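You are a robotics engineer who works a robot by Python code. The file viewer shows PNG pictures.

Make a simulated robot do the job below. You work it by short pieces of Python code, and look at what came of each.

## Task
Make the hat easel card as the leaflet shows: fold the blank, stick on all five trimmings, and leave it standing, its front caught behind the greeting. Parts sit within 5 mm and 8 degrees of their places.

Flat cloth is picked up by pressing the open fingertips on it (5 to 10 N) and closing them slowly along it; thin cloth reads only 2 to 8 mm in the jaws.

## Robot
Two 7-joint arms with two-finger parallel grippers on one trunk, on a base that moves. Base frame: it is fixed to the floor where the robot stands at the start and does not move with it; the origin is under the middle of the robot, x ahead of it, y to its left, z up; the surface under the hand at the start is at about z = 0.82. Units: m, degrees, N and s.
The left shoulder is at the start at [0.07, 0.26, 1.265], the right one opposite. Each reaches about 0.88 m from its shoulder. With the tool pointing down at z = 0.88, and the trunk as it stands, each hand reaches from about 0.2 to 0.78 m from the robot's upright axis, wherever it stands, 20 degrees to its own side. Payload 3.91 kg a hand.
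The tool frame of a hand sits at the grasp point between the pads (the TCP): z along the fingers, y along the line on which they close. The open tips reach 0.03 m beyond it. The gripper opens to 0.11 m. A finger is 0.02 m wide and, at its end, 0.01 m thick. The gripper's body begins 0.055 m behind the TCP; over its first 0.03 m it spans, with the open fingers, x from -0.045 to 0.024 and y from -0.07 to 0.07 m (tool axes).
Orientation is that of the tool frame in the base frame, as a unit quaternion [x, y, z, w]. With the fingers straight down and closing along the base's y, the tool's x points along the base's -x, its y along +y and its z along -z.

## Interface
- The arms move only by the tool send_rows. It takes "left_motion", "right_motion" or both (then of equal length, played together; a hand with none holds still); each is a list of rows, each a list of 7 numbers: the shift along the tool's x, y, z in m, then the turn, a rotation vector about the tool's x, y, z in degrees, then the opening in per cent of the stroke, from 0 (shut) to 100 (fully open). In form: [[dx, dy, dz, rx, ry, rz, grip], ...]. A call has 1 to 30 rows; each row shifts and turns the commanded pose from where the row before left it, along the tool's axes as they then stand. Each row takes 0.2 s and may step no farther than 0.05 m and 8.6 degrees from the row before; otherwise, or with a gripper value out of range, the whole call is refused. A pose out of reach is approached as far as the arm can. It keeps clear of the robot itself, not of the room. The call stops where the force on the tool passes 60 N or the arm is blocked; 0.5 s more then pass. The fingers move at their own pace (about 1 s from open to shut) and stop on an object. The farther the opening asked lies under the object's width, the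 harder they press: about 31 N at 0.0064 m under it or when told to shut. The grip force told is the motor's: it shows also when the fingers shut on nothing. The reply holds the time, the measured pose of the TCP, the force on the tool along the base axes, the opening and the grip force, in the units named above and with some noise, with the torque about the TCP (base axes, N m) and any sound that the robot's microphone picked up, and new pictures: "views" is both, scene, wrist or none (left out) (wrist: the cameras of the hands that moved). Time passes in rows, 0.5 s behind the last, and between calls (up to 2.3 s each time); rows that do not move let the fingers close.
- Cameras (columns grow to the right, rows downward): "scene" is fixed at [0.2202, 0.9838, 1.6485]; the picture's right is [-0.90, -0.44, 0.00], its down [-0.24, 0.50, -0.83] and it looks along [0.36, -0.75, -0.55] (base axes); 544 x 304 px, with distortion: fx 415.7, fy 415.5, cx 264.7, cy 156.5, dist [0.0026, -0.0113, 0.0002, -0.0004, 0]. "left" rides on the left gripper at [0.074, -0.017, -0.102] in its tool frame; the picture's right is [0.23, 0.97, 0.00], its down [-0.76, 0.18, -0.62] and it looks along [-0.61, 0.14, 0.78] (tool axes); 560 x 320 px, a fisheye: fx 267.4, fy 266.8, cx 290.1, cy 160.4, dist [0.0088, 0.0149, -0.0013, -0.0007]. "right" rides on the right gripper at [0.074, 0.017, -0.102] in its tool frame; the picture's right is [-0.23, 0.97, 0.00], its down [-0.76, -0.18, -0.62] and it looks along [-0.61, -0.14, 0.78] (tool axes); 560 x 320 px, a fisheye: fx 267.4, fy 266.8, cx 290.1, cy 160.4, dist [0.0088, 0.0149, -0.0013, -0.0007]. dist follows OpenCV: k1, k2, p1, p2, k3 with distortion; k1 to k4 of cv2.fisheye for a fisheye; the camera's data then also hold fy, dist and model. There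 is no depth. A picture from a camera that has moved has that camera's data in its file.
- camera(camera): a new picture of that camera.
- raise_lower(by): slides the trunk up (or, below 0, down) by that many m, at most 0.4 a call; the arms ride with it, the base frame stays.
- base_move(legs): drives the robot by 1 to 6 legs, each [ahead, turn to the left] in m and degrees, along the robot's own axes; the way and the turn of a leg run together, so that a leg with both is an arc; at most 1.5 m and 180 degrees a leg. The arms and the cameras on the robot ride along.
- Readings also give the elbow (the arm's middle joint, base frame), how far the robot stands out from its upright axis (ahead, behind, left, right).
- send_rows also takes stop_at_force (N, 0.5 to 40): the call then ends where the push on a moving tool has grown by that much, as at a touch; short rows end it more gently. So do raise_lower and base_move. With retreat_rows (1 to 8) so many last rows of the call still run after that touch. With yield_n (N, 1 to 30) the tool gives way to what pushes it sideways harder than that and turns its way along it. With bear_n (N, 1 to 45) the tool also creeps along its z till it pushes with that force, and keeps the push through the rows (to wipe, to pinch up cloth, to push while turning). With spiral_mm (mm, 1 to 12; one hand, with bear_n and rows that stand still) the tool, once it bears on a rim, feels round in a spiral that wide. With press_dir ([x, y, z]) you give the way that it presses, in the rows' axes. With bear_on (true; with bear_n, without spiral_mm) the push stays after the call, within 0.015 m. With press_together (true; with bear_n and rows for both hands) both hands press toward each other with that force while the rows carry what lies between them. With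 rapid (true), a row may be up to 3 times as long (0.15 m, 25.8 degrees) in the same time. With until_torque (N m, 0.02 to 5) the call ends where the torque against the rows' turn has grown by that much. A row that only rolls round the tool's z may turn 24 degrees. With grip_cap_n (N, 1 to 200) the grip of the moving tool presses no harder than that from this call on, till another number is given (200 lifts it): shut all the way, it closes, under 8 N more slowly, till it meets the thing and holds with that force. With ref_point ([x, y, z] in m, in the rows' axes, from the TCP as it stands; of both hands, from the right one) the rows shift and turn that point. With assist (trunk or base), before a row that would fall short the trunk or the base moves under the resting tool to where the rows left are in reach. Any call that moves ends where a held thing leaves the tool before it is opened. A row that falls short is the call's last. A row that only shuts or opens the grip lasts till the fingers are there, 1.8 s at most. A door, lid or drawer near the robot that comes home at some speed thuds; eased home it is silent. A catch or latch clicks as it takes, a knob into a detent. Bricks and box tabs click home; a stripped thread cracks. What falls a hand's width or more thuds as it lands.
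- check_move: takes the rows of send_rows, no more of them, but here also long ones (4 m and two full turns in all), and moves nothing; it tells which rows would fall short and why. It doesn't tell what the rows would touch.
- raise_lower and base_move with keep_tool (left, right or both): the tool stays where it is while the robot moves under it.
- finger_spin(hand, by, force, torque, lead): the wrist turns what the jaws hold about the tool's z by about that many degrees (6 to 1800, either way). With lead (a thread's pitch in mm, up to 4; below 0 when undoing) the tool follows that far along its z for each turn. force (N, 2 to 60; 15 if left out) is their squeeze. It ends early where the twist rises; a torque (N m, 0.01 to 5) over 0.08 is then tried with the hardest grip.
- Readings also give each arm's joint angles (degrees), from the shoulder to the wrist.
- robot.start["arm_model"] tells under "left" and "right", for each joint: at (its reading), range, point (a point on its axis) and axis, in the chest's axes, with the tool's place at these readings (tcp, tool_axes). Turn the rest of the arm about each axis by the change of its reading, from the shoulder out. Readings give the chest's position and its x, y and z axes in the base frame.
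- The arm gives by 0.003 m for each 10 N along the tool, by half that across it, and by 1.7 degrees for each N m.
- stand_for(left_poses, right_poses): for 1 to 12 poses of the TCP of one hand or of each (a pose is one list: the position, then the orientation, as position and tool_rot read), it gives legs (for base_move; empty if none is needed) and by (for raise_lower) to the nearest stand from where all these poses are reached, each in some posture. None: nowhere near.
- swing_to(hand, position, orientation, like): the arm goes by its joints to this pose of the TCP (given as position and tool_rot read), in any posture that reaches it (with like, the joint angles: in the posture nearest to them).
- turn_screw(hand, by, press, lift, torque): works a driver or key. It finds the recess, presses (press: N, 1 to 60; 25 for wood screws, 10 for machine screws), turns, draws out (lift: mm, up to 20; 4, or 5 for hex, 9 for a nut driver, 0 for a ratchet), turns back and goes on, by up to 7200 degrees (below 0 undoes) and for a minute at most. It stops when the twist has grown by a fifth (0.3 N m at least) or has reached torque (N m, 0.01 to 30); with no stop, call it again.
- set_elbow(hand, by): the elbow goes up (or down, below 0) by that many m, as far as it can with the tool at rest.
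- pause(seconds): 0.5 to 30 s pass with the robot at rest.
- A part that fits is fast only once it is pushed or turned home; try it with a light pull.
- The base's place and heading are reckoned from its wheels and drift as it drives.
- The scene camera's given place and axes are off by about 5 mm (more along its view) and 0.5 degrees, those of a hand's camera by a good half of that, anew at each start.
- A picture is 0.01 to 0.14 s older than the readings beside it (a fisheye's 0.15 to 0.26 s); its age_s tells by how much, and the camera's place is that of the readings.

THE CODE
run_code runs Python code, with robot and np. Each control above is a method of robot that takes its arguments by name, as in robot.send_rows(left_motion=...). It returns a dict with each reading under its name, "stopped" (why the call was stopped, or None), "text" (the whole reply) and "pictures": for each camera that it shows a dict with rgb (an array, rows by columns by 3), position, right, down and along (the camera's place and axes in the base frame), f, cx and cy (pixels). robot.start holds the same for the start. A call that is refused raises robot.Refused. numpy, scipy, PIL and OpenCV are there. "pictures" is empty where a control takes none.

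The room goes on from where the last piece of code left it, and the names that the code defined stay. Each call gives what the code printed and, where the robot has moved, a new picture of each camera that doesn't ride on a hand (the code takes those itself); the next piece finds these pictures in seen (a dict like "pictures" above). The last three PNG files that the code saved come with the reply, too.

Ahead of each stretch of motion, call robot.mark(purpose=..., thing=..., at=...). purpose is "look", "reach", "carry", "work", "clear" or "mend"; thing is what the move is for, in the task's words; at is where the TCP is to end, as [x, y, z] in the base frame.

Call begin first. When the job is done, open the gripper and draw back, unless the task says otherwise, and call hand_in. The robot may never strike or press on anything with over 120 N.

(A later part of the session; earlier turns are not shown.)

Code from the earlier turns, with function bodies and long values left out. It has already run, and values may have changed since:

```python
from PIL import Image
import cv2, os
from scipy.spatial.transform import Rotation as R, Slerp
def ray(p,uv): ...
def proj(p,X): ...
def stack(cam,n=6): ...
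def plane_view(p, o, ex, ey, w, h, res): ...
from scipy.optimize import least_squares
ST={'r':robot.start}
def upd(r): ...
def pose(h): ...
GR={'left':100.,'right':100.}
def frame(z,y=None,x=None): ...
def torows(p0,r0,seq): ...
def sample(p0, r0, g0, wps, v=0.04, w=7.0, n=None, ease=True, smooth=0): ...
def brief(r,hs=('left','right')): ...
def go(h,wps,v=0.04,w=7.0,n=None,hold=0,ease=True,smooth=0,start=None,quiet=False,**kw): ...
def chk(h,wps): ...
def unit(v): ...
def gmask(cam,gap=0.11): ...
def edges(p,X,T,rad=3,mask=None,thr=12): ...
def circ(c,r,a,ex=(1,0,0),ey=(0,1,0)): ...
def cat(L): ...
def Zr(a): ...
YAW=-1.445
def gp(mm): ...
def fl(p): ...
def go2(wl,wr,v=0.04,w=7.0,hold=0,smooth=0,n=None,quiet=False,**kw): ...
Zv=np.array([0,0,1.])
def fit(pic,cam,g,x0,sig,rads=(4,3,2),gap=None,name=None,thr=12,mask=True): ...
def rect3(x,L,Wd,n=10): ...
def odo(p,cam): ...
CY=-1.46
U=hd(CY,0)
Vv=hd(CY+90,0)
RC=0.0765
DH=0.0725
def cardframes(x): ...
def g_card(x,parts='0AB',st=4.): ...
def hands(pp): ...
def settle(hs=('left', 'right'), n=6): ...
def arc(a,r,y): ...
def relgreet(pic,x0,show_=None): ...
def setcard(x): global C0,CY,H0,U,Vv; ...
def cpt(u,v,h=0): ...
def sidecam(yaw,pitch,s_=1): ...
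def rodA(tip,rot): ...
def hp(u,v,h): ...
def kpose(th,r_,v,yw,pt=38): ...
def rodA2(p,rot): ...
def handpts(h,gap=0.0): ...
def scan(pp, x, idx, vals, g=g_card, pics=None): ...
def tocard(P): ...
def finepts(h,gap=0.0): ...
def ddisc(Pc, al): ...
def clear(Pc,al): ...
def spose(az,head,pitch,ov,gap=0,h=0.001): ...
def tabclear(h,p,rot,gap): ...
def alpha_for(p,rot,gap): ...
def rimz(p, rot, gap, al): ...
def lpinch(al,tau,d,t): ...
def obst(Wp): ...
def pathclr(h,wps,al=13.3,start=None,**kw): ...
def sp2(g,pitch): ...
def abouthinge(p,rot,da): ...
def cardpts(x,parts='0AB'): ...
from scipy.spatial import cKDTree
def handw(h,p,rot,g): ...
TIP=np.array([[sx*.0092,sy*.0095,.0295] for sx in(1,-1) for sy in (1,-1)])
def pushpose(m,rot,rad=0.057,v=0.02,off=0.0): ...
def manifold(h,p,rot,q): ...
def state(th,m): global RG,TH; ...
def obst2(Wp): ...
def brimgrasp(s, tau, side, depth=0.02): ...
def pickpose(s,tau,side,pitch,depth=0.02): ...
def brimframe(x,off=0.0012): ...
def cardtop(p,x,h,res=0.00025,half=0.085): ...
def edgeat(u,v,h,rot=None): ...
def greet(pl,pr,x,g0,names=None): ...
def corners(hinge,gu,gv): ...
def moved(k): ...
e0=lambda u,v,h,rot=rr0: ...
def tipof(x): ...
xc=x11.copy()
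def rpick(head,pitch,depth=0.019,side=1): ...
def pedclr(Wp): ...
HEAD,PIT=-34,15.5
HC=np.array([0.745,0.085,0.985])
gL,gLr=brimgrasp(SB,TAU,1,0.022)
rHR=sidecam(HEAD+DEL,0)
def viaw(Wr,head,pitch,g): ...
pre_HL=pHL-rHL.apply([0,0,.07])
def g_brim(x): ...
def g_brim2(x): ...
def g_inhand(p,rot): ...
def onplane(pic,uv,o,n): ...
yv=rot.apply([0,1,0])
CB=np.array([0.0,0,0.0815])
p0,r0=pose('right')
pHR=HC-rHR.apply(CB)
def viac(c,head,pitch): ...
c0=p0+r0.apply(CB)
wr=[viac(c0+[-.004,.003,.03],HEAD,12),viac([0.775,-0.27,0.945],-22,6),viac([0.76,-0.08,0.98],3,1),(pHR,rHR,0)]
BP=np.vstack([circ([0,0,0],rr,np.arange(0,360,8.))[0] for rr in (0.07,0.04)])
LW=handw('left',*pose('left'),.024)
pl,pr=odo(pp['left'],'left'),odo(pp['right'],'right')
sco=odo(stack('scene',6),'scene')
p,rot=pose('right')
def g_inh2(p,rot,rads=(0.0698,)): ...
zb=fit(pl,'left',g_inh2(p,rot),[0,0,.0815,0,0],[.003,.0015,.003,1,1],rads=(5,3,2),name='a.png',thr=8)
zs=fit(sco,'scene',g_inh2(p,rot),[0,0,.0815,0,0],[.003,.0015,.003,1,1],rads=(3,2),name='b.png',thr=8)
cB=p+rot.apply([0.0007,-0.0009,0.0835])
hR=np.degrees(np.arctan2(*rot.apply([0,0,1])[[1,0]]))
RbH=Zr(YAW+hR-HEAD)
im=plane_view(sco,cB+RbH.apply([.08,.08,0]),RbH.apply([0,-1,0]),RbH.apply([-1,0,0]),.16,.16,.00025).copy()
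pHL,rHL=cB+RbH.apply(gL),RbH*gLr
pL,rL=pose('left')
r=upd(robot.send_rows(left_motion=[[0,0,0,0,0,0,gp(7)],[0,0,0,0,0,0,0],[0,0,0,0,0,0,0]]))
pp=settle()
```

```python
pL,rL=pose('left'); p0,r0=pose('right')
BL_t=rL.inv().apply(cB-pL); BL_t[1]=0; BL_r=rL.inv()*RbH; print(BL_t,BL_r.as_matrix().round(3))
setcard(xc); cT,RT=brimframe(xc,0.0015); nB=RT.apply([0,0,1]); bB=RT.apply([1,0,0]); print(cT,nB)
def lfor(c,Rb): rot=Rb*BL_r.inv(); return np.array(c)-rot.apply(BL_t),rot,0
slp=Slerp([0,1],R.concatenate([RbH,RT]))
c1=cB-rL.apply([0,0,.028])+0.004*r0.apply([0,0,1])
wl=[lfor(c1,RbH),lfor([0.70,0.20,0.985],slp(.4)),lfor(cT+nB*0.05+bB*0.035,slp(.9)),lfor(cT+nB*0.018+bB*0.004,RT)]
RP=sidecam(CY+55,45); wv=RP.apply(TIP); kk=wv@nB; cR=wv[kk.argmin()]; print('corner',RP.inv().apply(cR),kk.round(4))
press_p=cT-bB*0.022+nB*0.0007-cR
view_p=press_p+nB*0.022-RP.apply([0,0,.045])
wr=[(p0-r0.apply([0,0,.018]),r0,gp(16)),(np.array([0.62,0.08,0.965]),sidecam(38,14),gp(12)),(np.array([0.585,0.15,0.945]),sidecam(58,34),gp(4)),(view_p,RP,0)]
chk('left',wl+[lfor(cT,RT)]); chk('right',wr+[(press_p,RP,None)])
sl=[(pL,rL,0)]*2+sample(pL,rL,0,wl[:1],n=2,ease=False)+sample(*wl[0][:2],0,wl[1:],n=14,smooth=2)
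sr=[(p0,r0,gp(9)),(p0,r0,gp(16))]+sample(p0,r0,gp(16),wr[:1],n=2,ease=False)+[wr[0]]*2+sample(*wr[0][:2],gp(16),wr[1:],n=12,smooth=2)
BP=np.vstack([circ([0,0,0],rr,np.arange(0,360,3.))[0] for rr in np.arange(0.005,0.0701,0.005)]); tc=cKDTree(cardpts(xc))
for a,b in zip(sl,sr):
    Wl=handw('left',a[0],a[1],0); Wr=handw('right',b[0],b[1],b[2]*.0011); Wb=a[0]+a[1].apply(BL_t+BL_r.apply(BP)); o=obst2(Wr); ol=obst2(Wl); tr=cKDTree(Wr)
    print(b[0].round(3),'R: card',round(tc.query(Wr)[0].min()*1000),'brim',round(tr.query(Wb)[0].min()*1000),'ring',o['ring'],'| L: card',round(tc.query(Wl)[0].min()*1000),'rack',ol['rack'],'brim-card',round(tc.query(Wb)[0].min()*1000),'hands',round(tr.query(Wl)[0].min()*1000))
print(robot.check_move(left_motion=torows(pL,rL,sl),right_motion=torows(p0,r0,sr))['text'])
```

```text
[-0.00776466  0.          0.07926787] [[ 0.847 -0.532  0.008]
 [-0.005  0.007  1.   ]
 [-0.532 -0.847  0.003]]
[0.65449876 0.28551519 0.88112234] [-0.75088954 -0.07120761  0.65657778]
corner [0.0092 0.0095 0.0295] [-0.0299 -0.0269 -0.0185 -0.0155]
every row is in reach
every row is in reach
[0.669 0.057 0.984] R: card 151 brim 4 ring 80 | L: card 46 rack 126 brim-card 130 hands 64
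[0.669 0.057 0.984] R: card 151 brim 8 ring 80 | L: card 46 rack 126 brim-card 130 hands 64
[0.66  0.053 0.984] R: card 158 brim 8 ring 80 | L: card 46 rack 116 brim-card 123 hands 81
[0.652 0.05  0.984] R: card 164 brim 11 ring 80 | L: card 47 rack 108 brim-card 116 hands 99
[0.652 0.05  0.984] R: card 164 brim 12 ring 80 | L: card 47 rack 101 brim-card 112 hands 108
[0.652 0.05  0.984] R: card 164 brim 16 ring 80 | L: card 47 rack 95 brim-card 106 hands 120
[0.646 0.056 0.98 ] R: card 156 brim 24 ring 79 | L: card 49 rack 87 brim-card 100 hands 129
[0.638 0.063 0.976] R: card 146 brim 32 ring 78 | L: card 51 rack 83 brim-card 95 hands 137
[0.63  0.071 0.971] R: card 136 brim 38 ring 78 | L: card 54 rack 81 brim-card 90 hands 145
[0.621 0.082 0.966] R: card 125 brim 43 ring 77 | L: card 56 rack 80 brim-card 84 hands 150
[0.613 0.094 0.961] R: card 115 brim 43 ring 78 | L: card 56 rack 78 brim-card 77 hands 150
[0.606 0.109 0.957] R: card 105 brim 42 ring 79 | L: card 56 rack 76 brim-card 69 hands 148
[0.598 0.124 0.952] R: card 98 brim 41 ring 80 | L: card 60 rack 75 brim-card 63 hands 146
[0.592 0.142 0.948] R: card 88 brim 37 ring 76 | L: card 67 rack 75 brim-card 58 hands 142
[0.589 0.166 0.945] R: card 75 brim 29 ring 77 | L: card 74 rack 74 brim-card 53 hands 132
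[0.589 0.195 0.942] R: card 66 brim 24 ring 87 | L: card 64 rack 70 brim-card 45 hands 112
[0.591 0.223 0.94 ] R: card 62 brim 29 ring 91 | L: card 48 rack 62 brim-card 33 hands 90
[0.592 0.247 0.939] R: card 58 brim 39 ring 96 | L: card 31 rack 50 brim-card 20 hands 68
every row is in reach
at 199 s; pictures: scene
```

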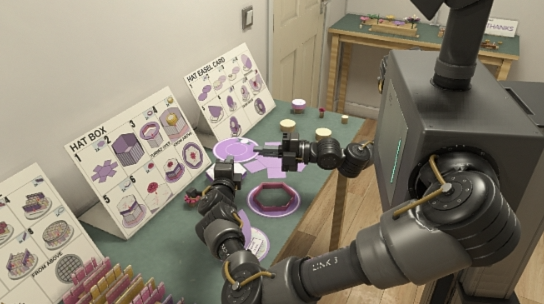

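```python
robot.mark(purpose='carry',thing='brim',at=fl(lfor(cT,RT)[0]))
r=upd(robot.send_rows(left_motion=torows(pL,rL,sl+[sl[-1]]*2),right_motion=torows(p0,r0,sr+[sr[-1]]*2))); GR['right']=0; brief(r)
pp=settle(); pl,pr=odo(pp['left'],'left'),odo(pp['right'],'right'); sco=odo(stack('scene',6),'scene')
print(pose('left')[0]-sl[-1][0],pose('right')[0]-sr[-1][0])
Image.fromarray(cv2.resize(pp['left']['rgb'],None,fx=2,fy=2,interpolation=cv2.INTER_CUBIC)).save('l.png')
Image.fromarray(cv2.resize(pp['right']['rgb'],None,fx=3,fy=3,interpolation=cv2.INTER_CUBIC)).save('r.png')
```

```text
t 204.2 stopped: None
  left p [0.6694, 0.3517, 0.9342] z [-0.273 -0.875 -0.4  ] F [-0.6, -0.6, 0.3] T [0.0, 0.01, 0.02] gap 0.0 gf 29.8 q [79.1, 9.0, -114.8, 59.9, -23.4, 63.5, -91.4]
  right p [0.5917, 0.2466, 0.9367] z [ 0.354  0.61  -0.709] F [0.2, 0.8, -0.1] T [0.0, 0.01, -0.02] gap 0.0 gf 23.6 q [59.1, 38.7, -85.0, 138.4, -54.4, -59.8, 27.0]
  > left joints allow a turn about the tool's z of: [130.0, -310.0]
  > right joints allow a turn about the tool's z of: [150.0, -200.0]
[-0.00030257  0.00176881  0.00117671] [-0.00125995 -0.00037698 -0.00190994]
at 204 s; pictures: scene, l.png, r.png
```

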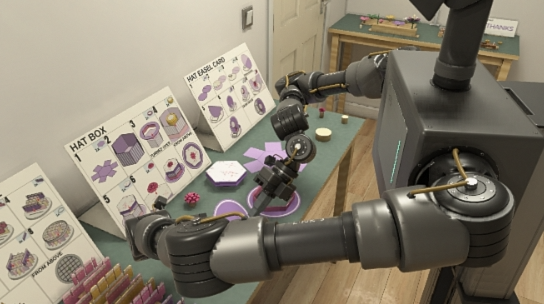

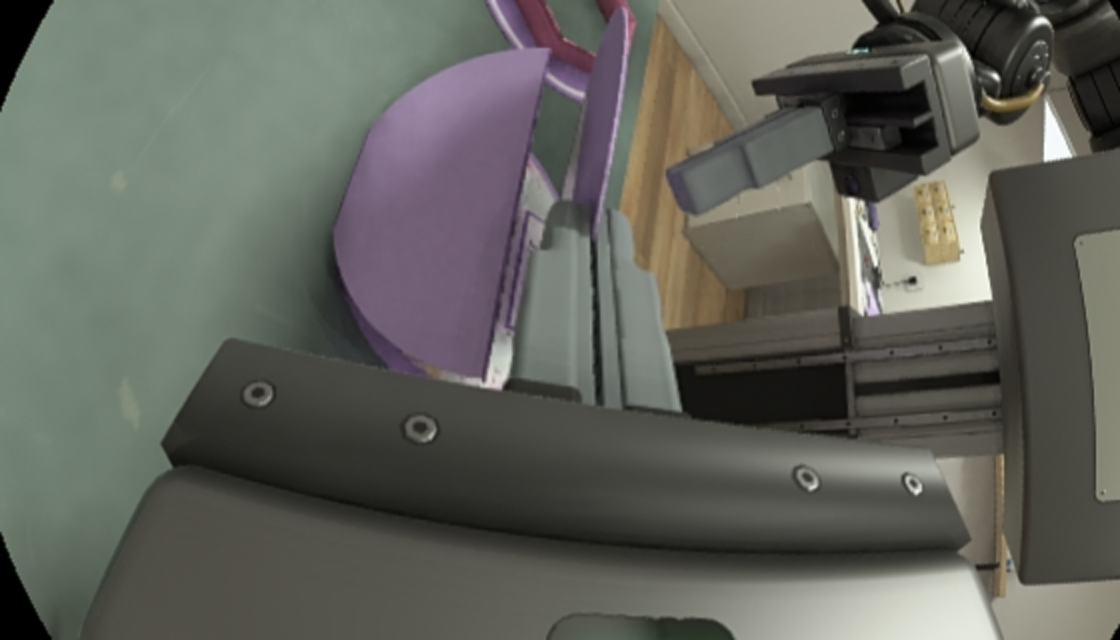

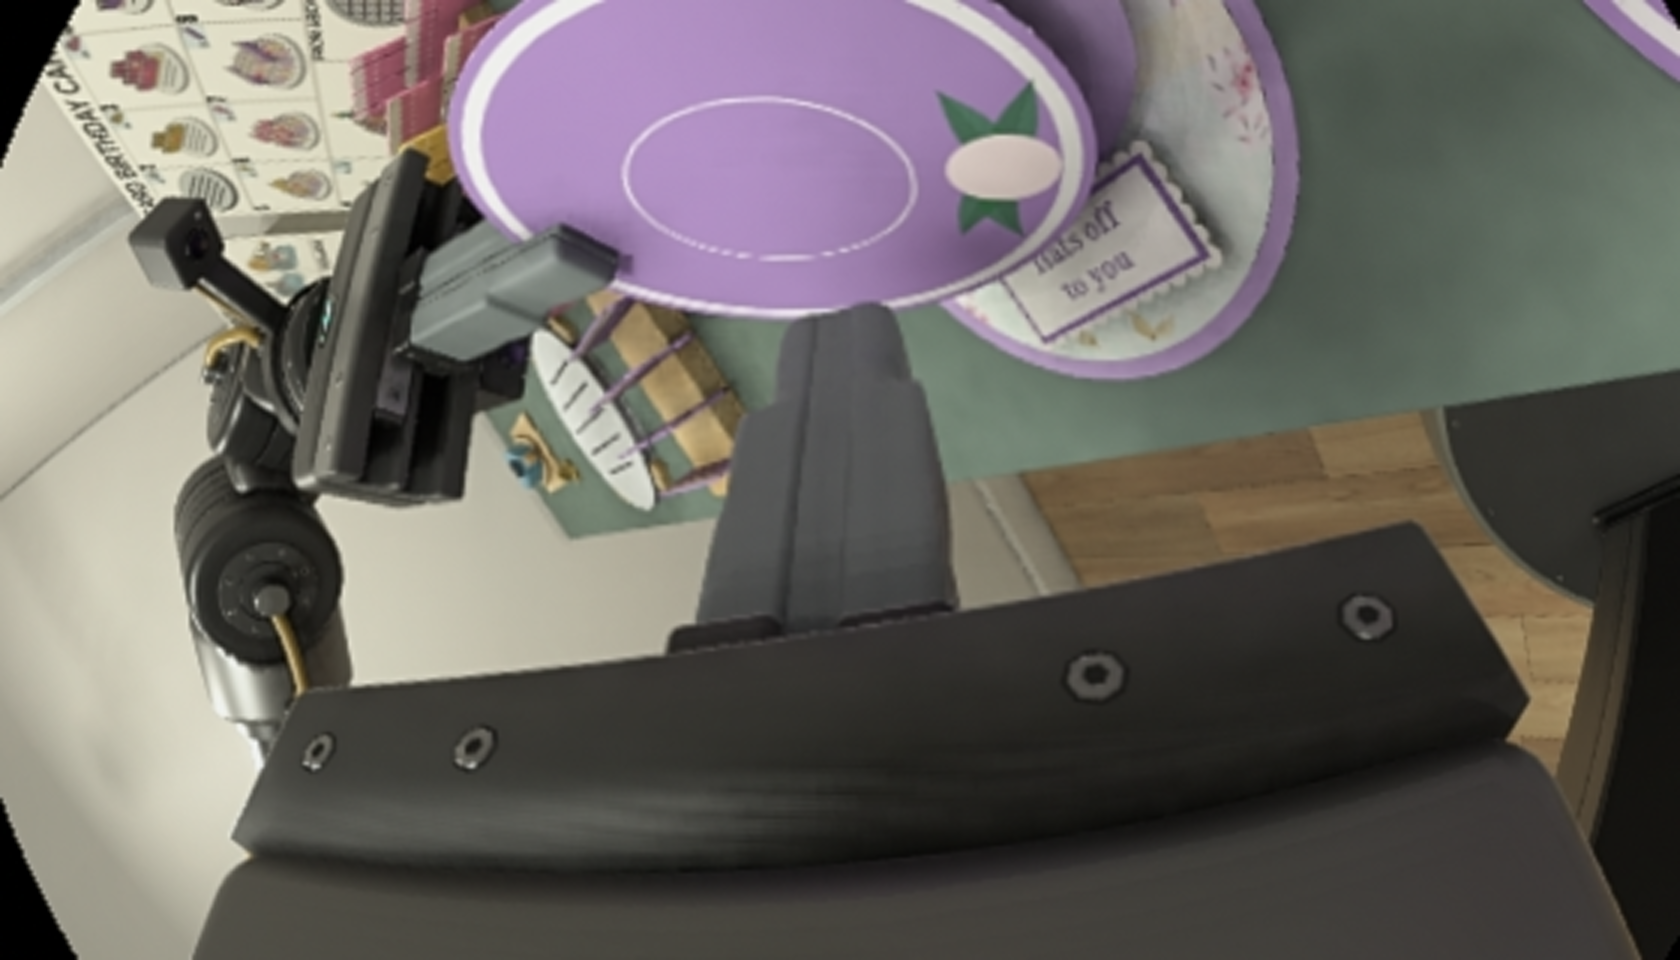

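```python
MK=np.array([-0.0503*np.cos(np.radians(37.7)),-0.0503*np.sin(np.radians(37.7)),0])
BRR=dict(rim=0.0700,rin=0.0633,rout=0.0670,mk=0.012)
def hidden(cam,X,discs):
    # discs: (centre, rot, radius, xmin, xmax)
    o=np.zeros(len(X),bool)
    for c,T,rad,x0,x1 in discs:
        a=T.inv().apply(cam-c); b=T.inv().apply(X-c); t=a[2]/(a[2]-b[:,2]+1e-12); P=a+(b-a)*t[:,None]
        o|=(t>0)&(t<1)&(np.abs(b[:,2])>0.0006)&(np.hypot(P[:,0],P[:,1])<rad+0.0015)&(P[:,0]>x0-.001)&(P[:,0]<x1+.001)
    return o
def brimpose(z):
    c,Rb=brimframe(z[:8],0.0); return c+Rb.apply(z[8:11]),Rb*R.from_rotvec(z[11:14],degrees=True)
def scene_geo(z,front,extra=None):
    c,T,ridge,TA,TB=cardframes(z[:8]); cb,Rb=brimpose(z); L=[g_card(z[:8],'0AB',3.)]
    X,Tn=rect3([-.0375,.0014,.0064,-.2],0.062,0.026); L.append((T.apply(X)+c,T.apply(Tn)))
    X,Tn=circ([0,0,0],BRR['rim'],np.arange(0,360,3.)); L.append((Rb.apply(X)+cb,Rb.apply(Tn)))
    if front:
        for cc_,rr,aa in (([0,0,0],BRR['rin'],np.r_[np.arange(-128,203,3.)]),(MK,BRR['mk'],np.arange(-100,180,12.))):
            X,Tn=circ(cc_,rr,aa); L.append((Rb.apply(X)+cb,Rb.apply(Tn)))
    return cat(L)
def discs_of(z):
    c,T,ridge,TA,TB=cardframes(z[:8]); cb,Rb=brimpose(z)
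    return [(cb,Rb,0.07,-1,1),(ridge,TA,RC,-DH,0),(ridge,TB,RC,0,1)]
def fitg(pics,geo,x0,sig,rads=(5,3,2),names=None,thr=9,xs=None,occ=None,quiet=False):
    x0=np.array(x0,float); x=x0.copy() if xs is None else np.array(xs,float); sig=np.array(sig,float); n0=len(x0); E=np.zeros((len(pics),3))
    ms=[gmask(c,ST['r'][c+'_finger_gap']) if c!='scene' else None for p,c in pics]
    def pc(i,e): q=dict(pics[i][0]); q['position']=q['position']+e; return q
    for rad in rads:
        M=[]
        for i in range(len(pics)):
            X,T=geo(x,i); e,n,ok=edges(pc(i,E[i]),X,T,rad,ms[i],thr)
            if occ: ok=ok&~occ(x,pics[i][0]['position'],X)
            M.append((e,n,ok))
        def f(z):
            xx=x0+z[:n0]*sig; e_=z[n0:].reshape(-1,3)*0.001
            r=np.concatenate([((proj(pc(i,e_[i]),geo(xx,i)[0])-e)*n).sum(1)[ok]/0.3 for i,(e,n,ok) in enumerate(M)])
            return np.r_[np.sign(r)*np.sqrt(2*np.log1p(r*r/2)),z*2]
        z=least_squares(f,np.r_[(x-x0)/sig,E.ravel()/0.001]).x; x=x0+z[:n0]*sig; E=z[n0:].reshape(-1,3)*0.001
    for i,(e,n,ok) in enumerate(M):
        X=geo(x,i)[0]; u=proj(pc(i,E[i]),X); r=((u-e)*n).sum(1)[ok]; hid=occ(x,pics[i][0]['position'],X) if occ else np.zeros(len(X),bool)
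        if not quiet: print('fit',pics[i][1],'n',ok.sum(),'med',np.median(np.abs(r)).round(2) if ok.any() else None,'shift',(E[i]*1000).round(1))
        if names and names[i]:
            s_=3; im=cv2.resize(pics[i][0]['rgb'],None,fx=s_,fy=s_,interpolation=cv2.INTER_CUBIC)
            for a,b_,o,h_ in zip(u,e,ok,hid):
                if np.abs(a).max()<2000 and not h_: cv2.circle(im,tuple(((a+.5)*s_-.5).round().astype(int).tolist()),2,(255,0,0),-1)
                if o: cv2.circle(im,tuple(((b_+.5)*s_-.5).round().astype(int).tolist()),4,(0,255,0),1)
            Image.fromarray(im).save(names[i])
    return x
occB=lambda z,cam,X: hidden(cam,X,discs_of(z))
def zprior(xcard):
    pL,rL=pose('left'); c,Rb=brimframe(xcard,0.0); return np.r_[xcard,Rb.inv().apply(pL+rL.apply(BL_t)-c),(Rb.inv()*rL*BL_r).as_rotvec(degrees=True)]
z0=zprior(xc); print(z0[8:].round(4))
SIGB=[.002,.002,.0007,1,.4,.4,1,1,.004,.004,.003,1.5,1.5,3]
zz=fitg([(pl,'left'),(pr,'right')],lambda z,i:scene_geo(z,i==1),z0,SIGB,rads=(4,3,2,1.5),names=['a.png','b.png'],occ=occB)
print(zz[:8].round(4),tipof(zz[:8]),'brim',(zz[8:11]*1000).round(1),zz[11:].round(1))
cb,Rb=brimpose(zz); im=plane_view(pr,cb+Rb.apply([.08,.08,0]),Rb.apply([0,-1,0]),Rb.apply([-1,0,0]),.16,.16,.0002).copy()
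for cc_,rr in (([0,0],.07),([0,0],.0633),(MK,.012),([0,0],.0314)): cv2.circle(im,(int((.08-cc_[1])/.0002),int((.08-cc_[0])/.0002)),int(rr/.0002),(255,0,0),1)
Image.fromarray(im).save('c.png')
```

```text
[ 0.0046  0.002   0.0206  0.2202  0.6024 -0.21  ]
fit left n 96 med 0.1 shift [-0.3  0.1  0.7]
fit right n 236 med 0.12 shift [ 0.6 -0.3 -0. ]
[  0.6249   0.2835   0.8208   5.5988   0.4331  -0.0713 125.7404 102.6775] [-20.6   0.    1.6] brim [ 3.6  2.4 20.2] [ 0.4  0.4 -2.2]
at 204 s; pictures: a.png, b.png, c.png
```

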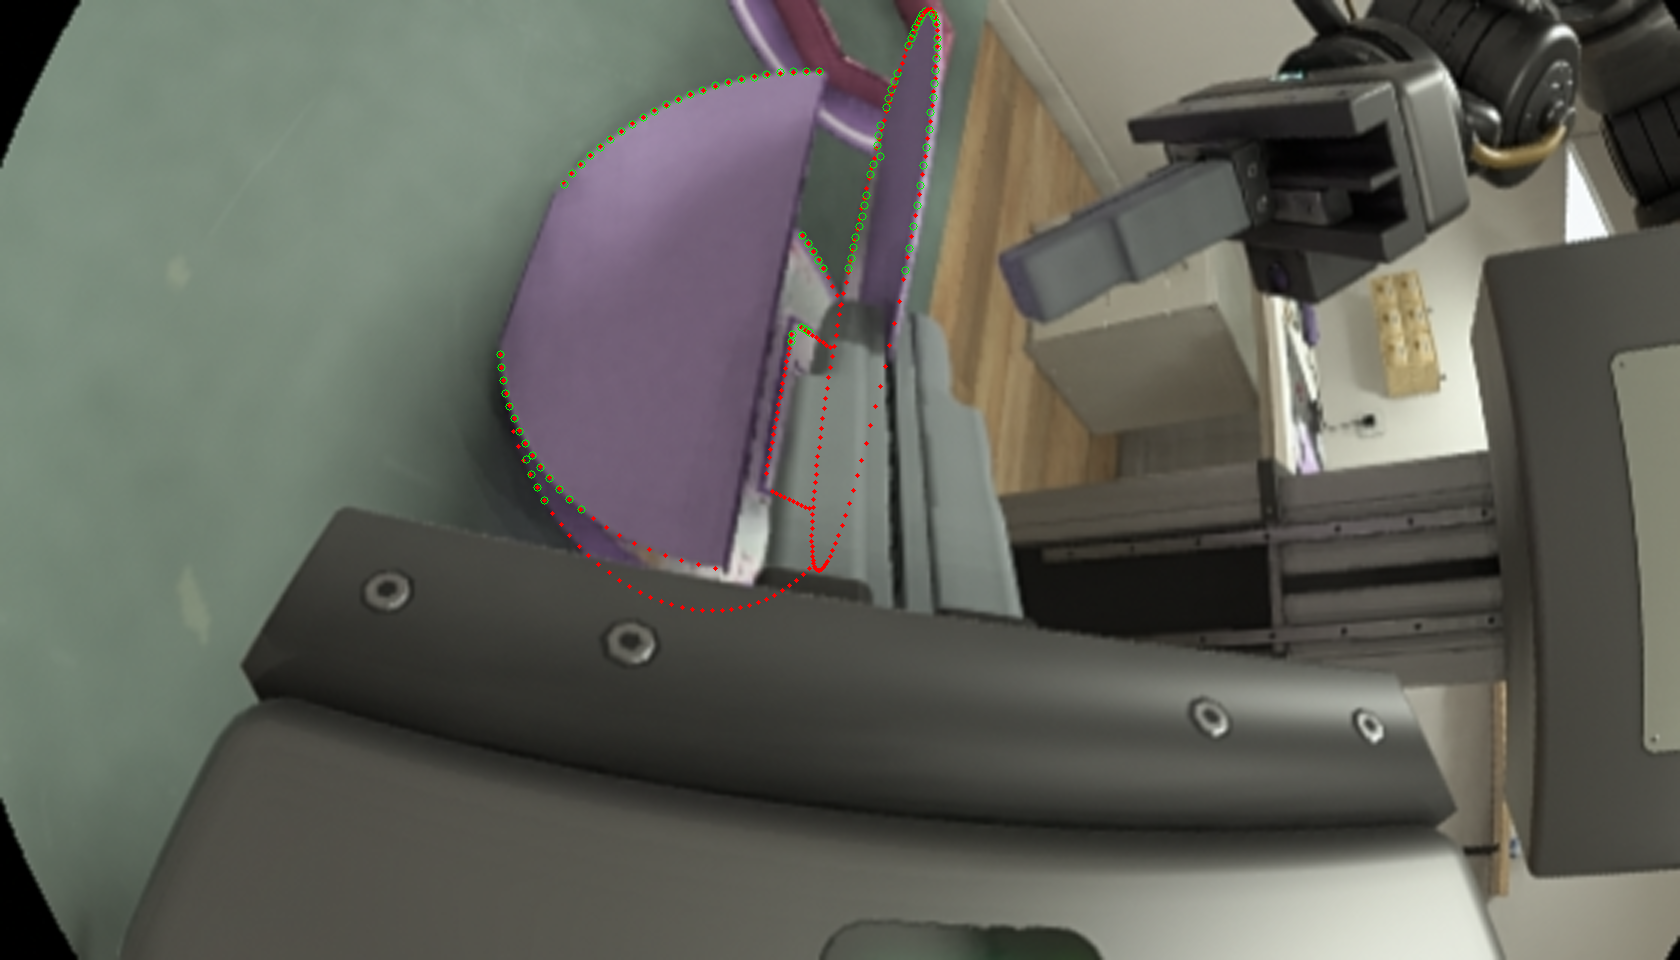

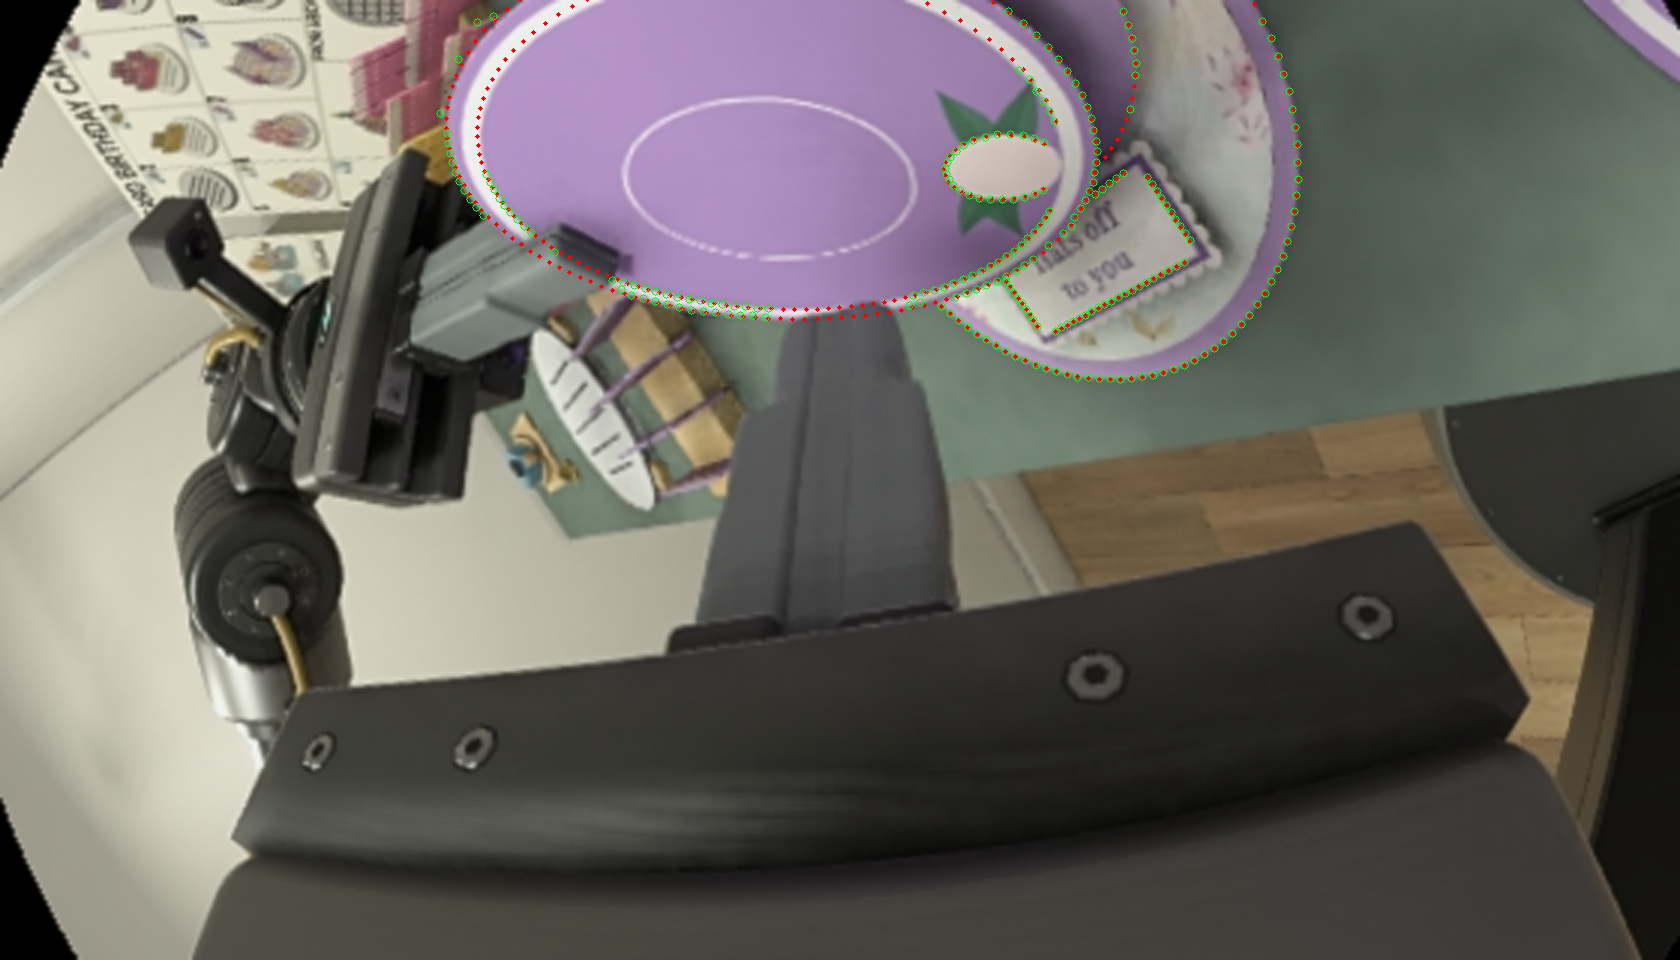

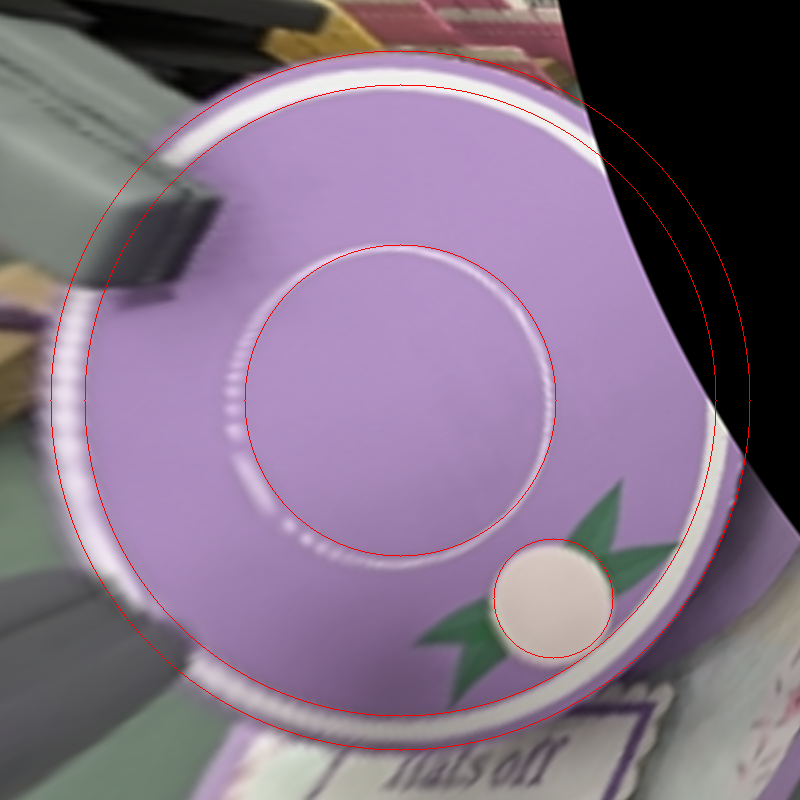

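```python
def scene_geo(z,front):
    c,T,ridge,TA,TB=cardframes(z[:8]); cb,Rb=brimpose(z); L=[g_card(z[:8],'0AB',3.)]
    X,Tn=rect3([-.0375,.0014,.0064,-.2],0.062,0.026); L.append((T.apply(X)+c,T.apply(Tn)))
    X,Tn=circ([0,0,0],BRR['rim'],np.arange(0,360,3.)); L.append((Rb.apply(X)+cb,Rb.apply(Tn)))
    if front:
        for cc_,rr,aa in (([0,0,0],BRR['rin'],np.r_[np.arange(-120,196,3.)]),([0,0,0],BRR['rout'],np.arange(-190,20,3.)),(MK,BRR['mk'],np.arange(-100,180,8.))):
            X,Tn=circ(cc_,rr,aa); L.append((Rb.apply(X)+cb,Rb.apply(Tn)))
    return cat(L)
def geo_r(z,i):
    global MK
    BRR.update(rim=z[14],rin=z[15],rout=z[16],mk=z[17]); MK=z[18]*np.array([-np.cos(np.radians(37.7)),-np.sin(np.radians(37.7)),0]); return scene_geo(z[:14],i==1)
zr=fitg([(pl,'left'),(pr,'right')],geo_r,np.r_[z0,.0698,.063,.0668,.012,.0505],SIGB+[.0003,.001,.001,.001,.002],xs=np.r_[zz,.0698,.063,.0668,.012,.0505],rads=(2.5,2,1.5,1.5),names=[None,'b.png'],occ=lambda z,c,X:occB(z[:14],c,X))
zz=zr[:14]; geo_r(zr,1); print(zz[:8].round(4),tipof(zz[:8]),'brim',(zz[8:11]*1000).round(1),zz[11:].round(1),(zr[14:]*1000).round(2))
```

```text
fit left n 105 med 0.15 shift [-0.3  0.2  1. ]
fit right n 318 med 0.09 shift [ 0.6 -0.4 -0.3]
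[  0.6249   0.2833   0.8208   5.6365   0.4811  -0.1644 125.8519 102.7225] [-20.6   0.    1.4] brim [ 3.1  3.  20.1] [ 0.2  0.2 -1.6] [70.13 62.97 67.09 12.12 50.75]
at 204 s; pictures: b.png
```

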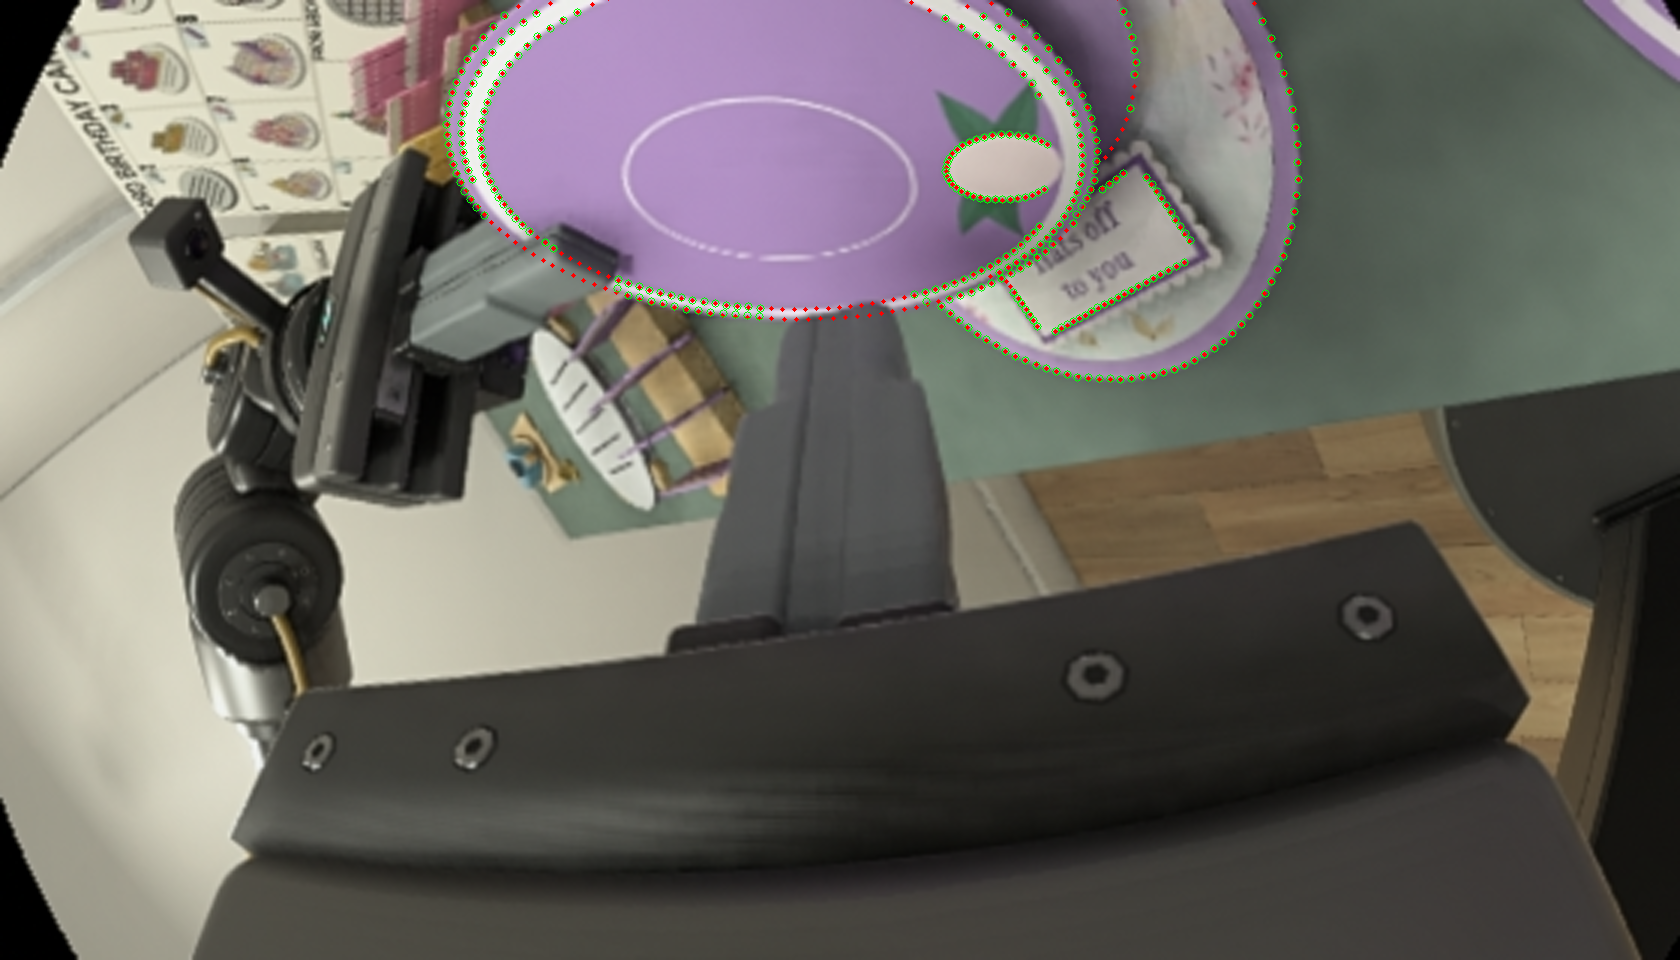

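```python
BRR.update(rim=.07,rin=.063,rout=.067,mk=.012); MK=0.0507*np.array([-np.cos(np.radians(37.7)),-np.sin(np.radians(37.7)),0])
def upd_inhand(z):
    global BL_t,BL_r
    cb,Rb=brimpose(z); pL,rL=pose('left'); BL_t=rL.inv().apply(cb-pL); BL_r=rL.inv()*Rb
upd_inhand(zz); xc=zz[:8].copy(); setcard(xc); cT,RT=brimframe(xc,0.0); nB=RT.apply([0,0,1]); bB=RT.apply([1,0,0])
robot.mark(purpose='carry',thing='brim',at=fl(lfor(cT+nB*0.002,RT)[0]))
r=go('left',[lfor(cT+nB*0.010+bB*.0005,RT),lfor(cT+nB*0.0045,RT)],v=.006,ease=False,hold=3); print(r.get('left_mean force'))
def lookbrim(names=('a.png','b.png'),xcard=None):
    global pl,pr,pp
    pp=settle(); pl,pr=odo(pp['left'],'left'),odo(pp['right'],'right')
    z0=zprior(xc if xcard is None else xcard)
    z=fitg([(pl,'left'),(pr,'right')],lambda z,i:scene_geo(z,i==1),z0,SIGB,rads=(3.5,2.5,2,1.5),names=names,occ=occB)
    print('prior',(z0[8:11]*1000).round(1),z0[11:].round(1)); print(z[:8].round(4),tipof(z[:8]),'brim',(z[8:11]*1000).round(1),z[11:].round(1)); return z
zz=lookbrim()
```

```text
t 205.4 stopped: None
  left p [0.6772, 0.3478, 0.9193] z [-0.259 -0.89  -0.377] F [0.3, 0.0, -0.2] T [0.01, -0.03, -0.01] gap 0.0 gf 30.3 q [76.7, 7.2, -114.9, 54.7, -21.7, 65.9, -92.1]
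  > left joints allow a turn about the tool's z of: [160.0, -310.0]
[0.31, 0.16, -0.19]
fit left n 79 med 0.14 shift [-0.   1.1  0.8]
fit right n 338 med 0.14 shift [ 0.2 -0.7 -0.8]
prior [-1.1 -2.6  5.1] [-0.1  0.   0.3]
[  0.6244   0.2815   0.8208   5.5597   0.6146  -0.1895 126.0623 102.7667] [-20.5   0.    1. ] brim [ 0.3 -0.1  4. ] [0.1 0.6 0. ]
at 205 s; pictures: scene, a.png, b.png
```

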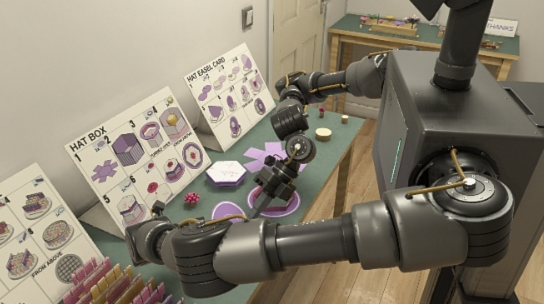

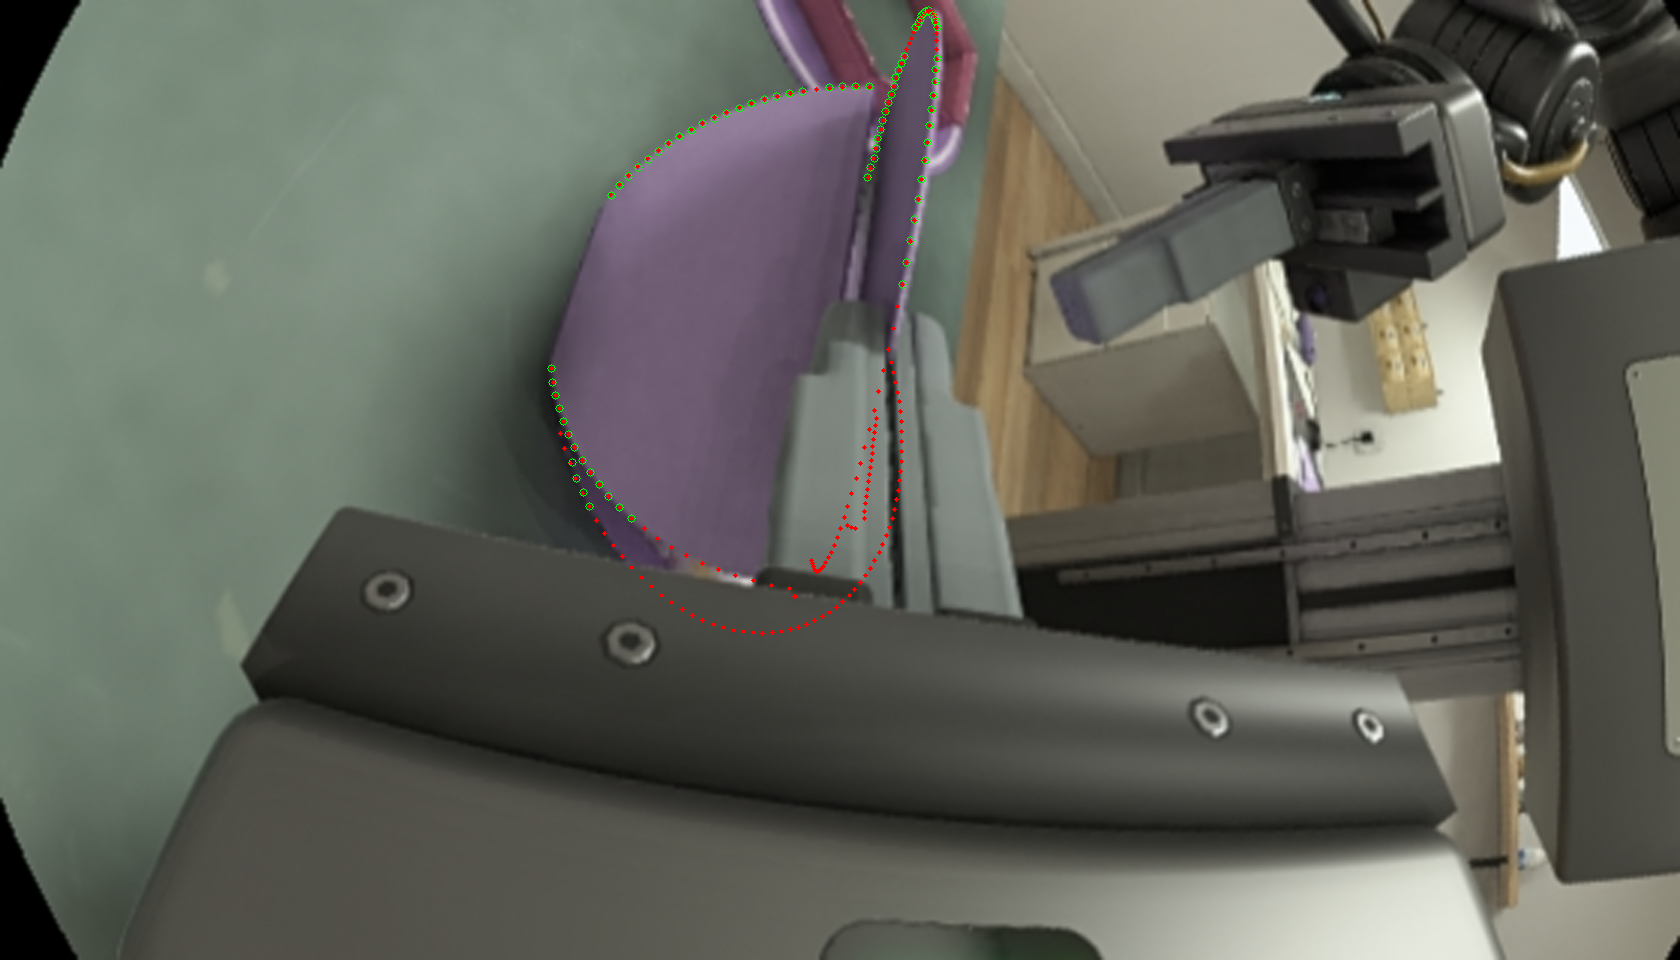

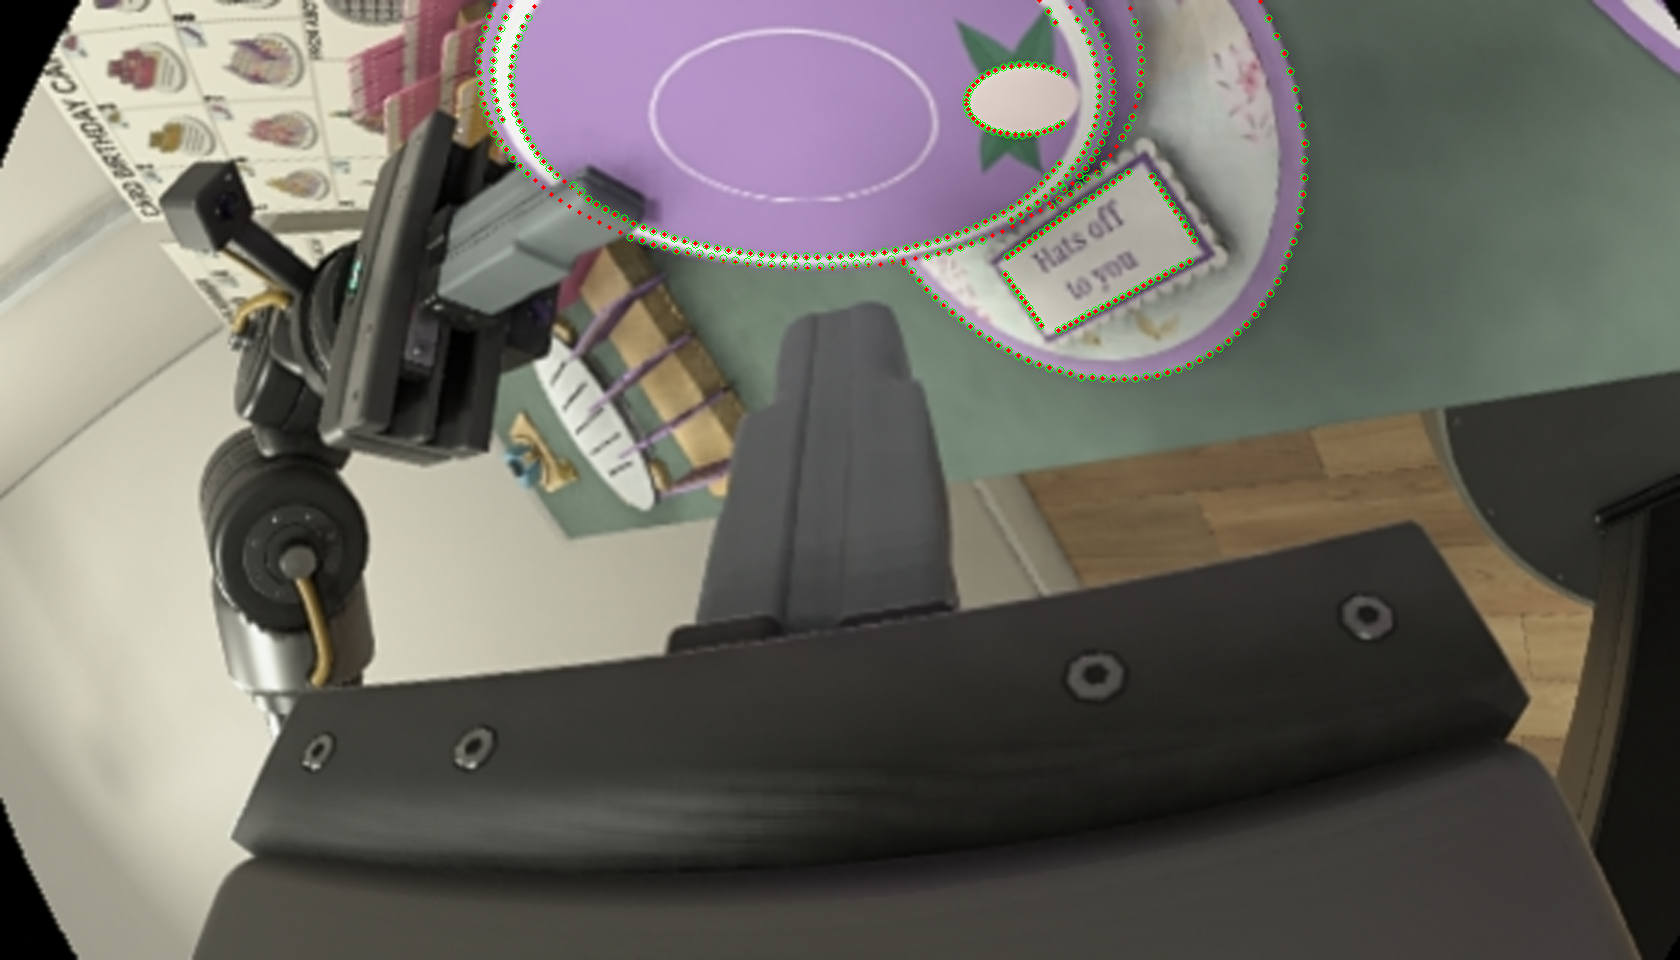

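```python
upd_inhand(zz); xc=zz[:8].copy(); setcard(xc); cT,RT=brimframe(xc,0.0); nB=RT.apply([0,0,1]); bB=RT.apply([1,0,0])
tgt=lfor(cT+nB*0.0022+bB*0.0007,RT)
wv=RP.apply(TIP); cR=wv[(wv@nB).argmin()]; press_p=cT-bB*0.024+nB*0.0022-cR
dP=unit(0.40*U+0.18*Vv-0.9*Zv)
robot.mark(purpose='work',thing='brim (press it on)',at=fl(press_p))
r=go2([tgt],[(press_p+nB*0.016-dP*0.012,RP,0),(press_p-dP*0.007,RP,0)],n=6,hold=3,smooth=1); print(r.get('left_mean force'),r.get('right_mean force'))
zz=lookbrim()
cb,Rb=brimpose(zz); p,rot=pose('right'); print('fingertip in brim',(Rb.inv().apply(p+rot.apply(TIP)-cb)*1000).round(1))
```

```text
t 207.3 stopped: None
  left p [0.6798, 0.3497, 0.9189] z [-0.252 -0.888 -0.384] F [0.1, 0.0, -0.6] T [0.02, -0.02, 0.0] gap 0.0 gf 30.6 q [76.8, 6.9, -115.2, 54.4, -21.6, 65.8, -92.3]
  right p [0.6198, 0.2729, 0.8976] z [ 0.345  0.617 -0.708] F [0.7, -0.4, 0.3] T [0.01, 0.0, -0.01] gap 0.0 gf 24.4 q [47.9, 38.5, -78.0, 126.7, -38.2, -54.9, 1.0]
  > left joints allow a turn about the tool's z of: [160.0, -310.0]
  > right joints allow a turn about the tool's z of: [170.0, -170.0]
[0.08, 0.16, -0.16] [-0.31, -0.04, 0.13]
fit left n 62 med 0.13 shift [-0.2 -0.1  0.6]
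fit right n 346 med 0.13 shift [ 0.  -0.2 -0.4]
prior [1.7 0.9 1.1] [ 0.3  0.1 -0.2]
[  0.6252   0.2824   0.8207   5.4462   0.552   -0.1391 126.0819 102.7588] [-20.5  -0.    1. ] brim [ 1.3 -0.8  2.6] [-0.  -0.1  0.4]
fingertip in brim [[-21.4  -1.8   6.4]
 [ -6.1   9.1   9.3]
 [-31.1   8.8  17.9]
 [-15.8  19.7  20.8]]
at 207 s; pictures: scene, a.png, b.png
```

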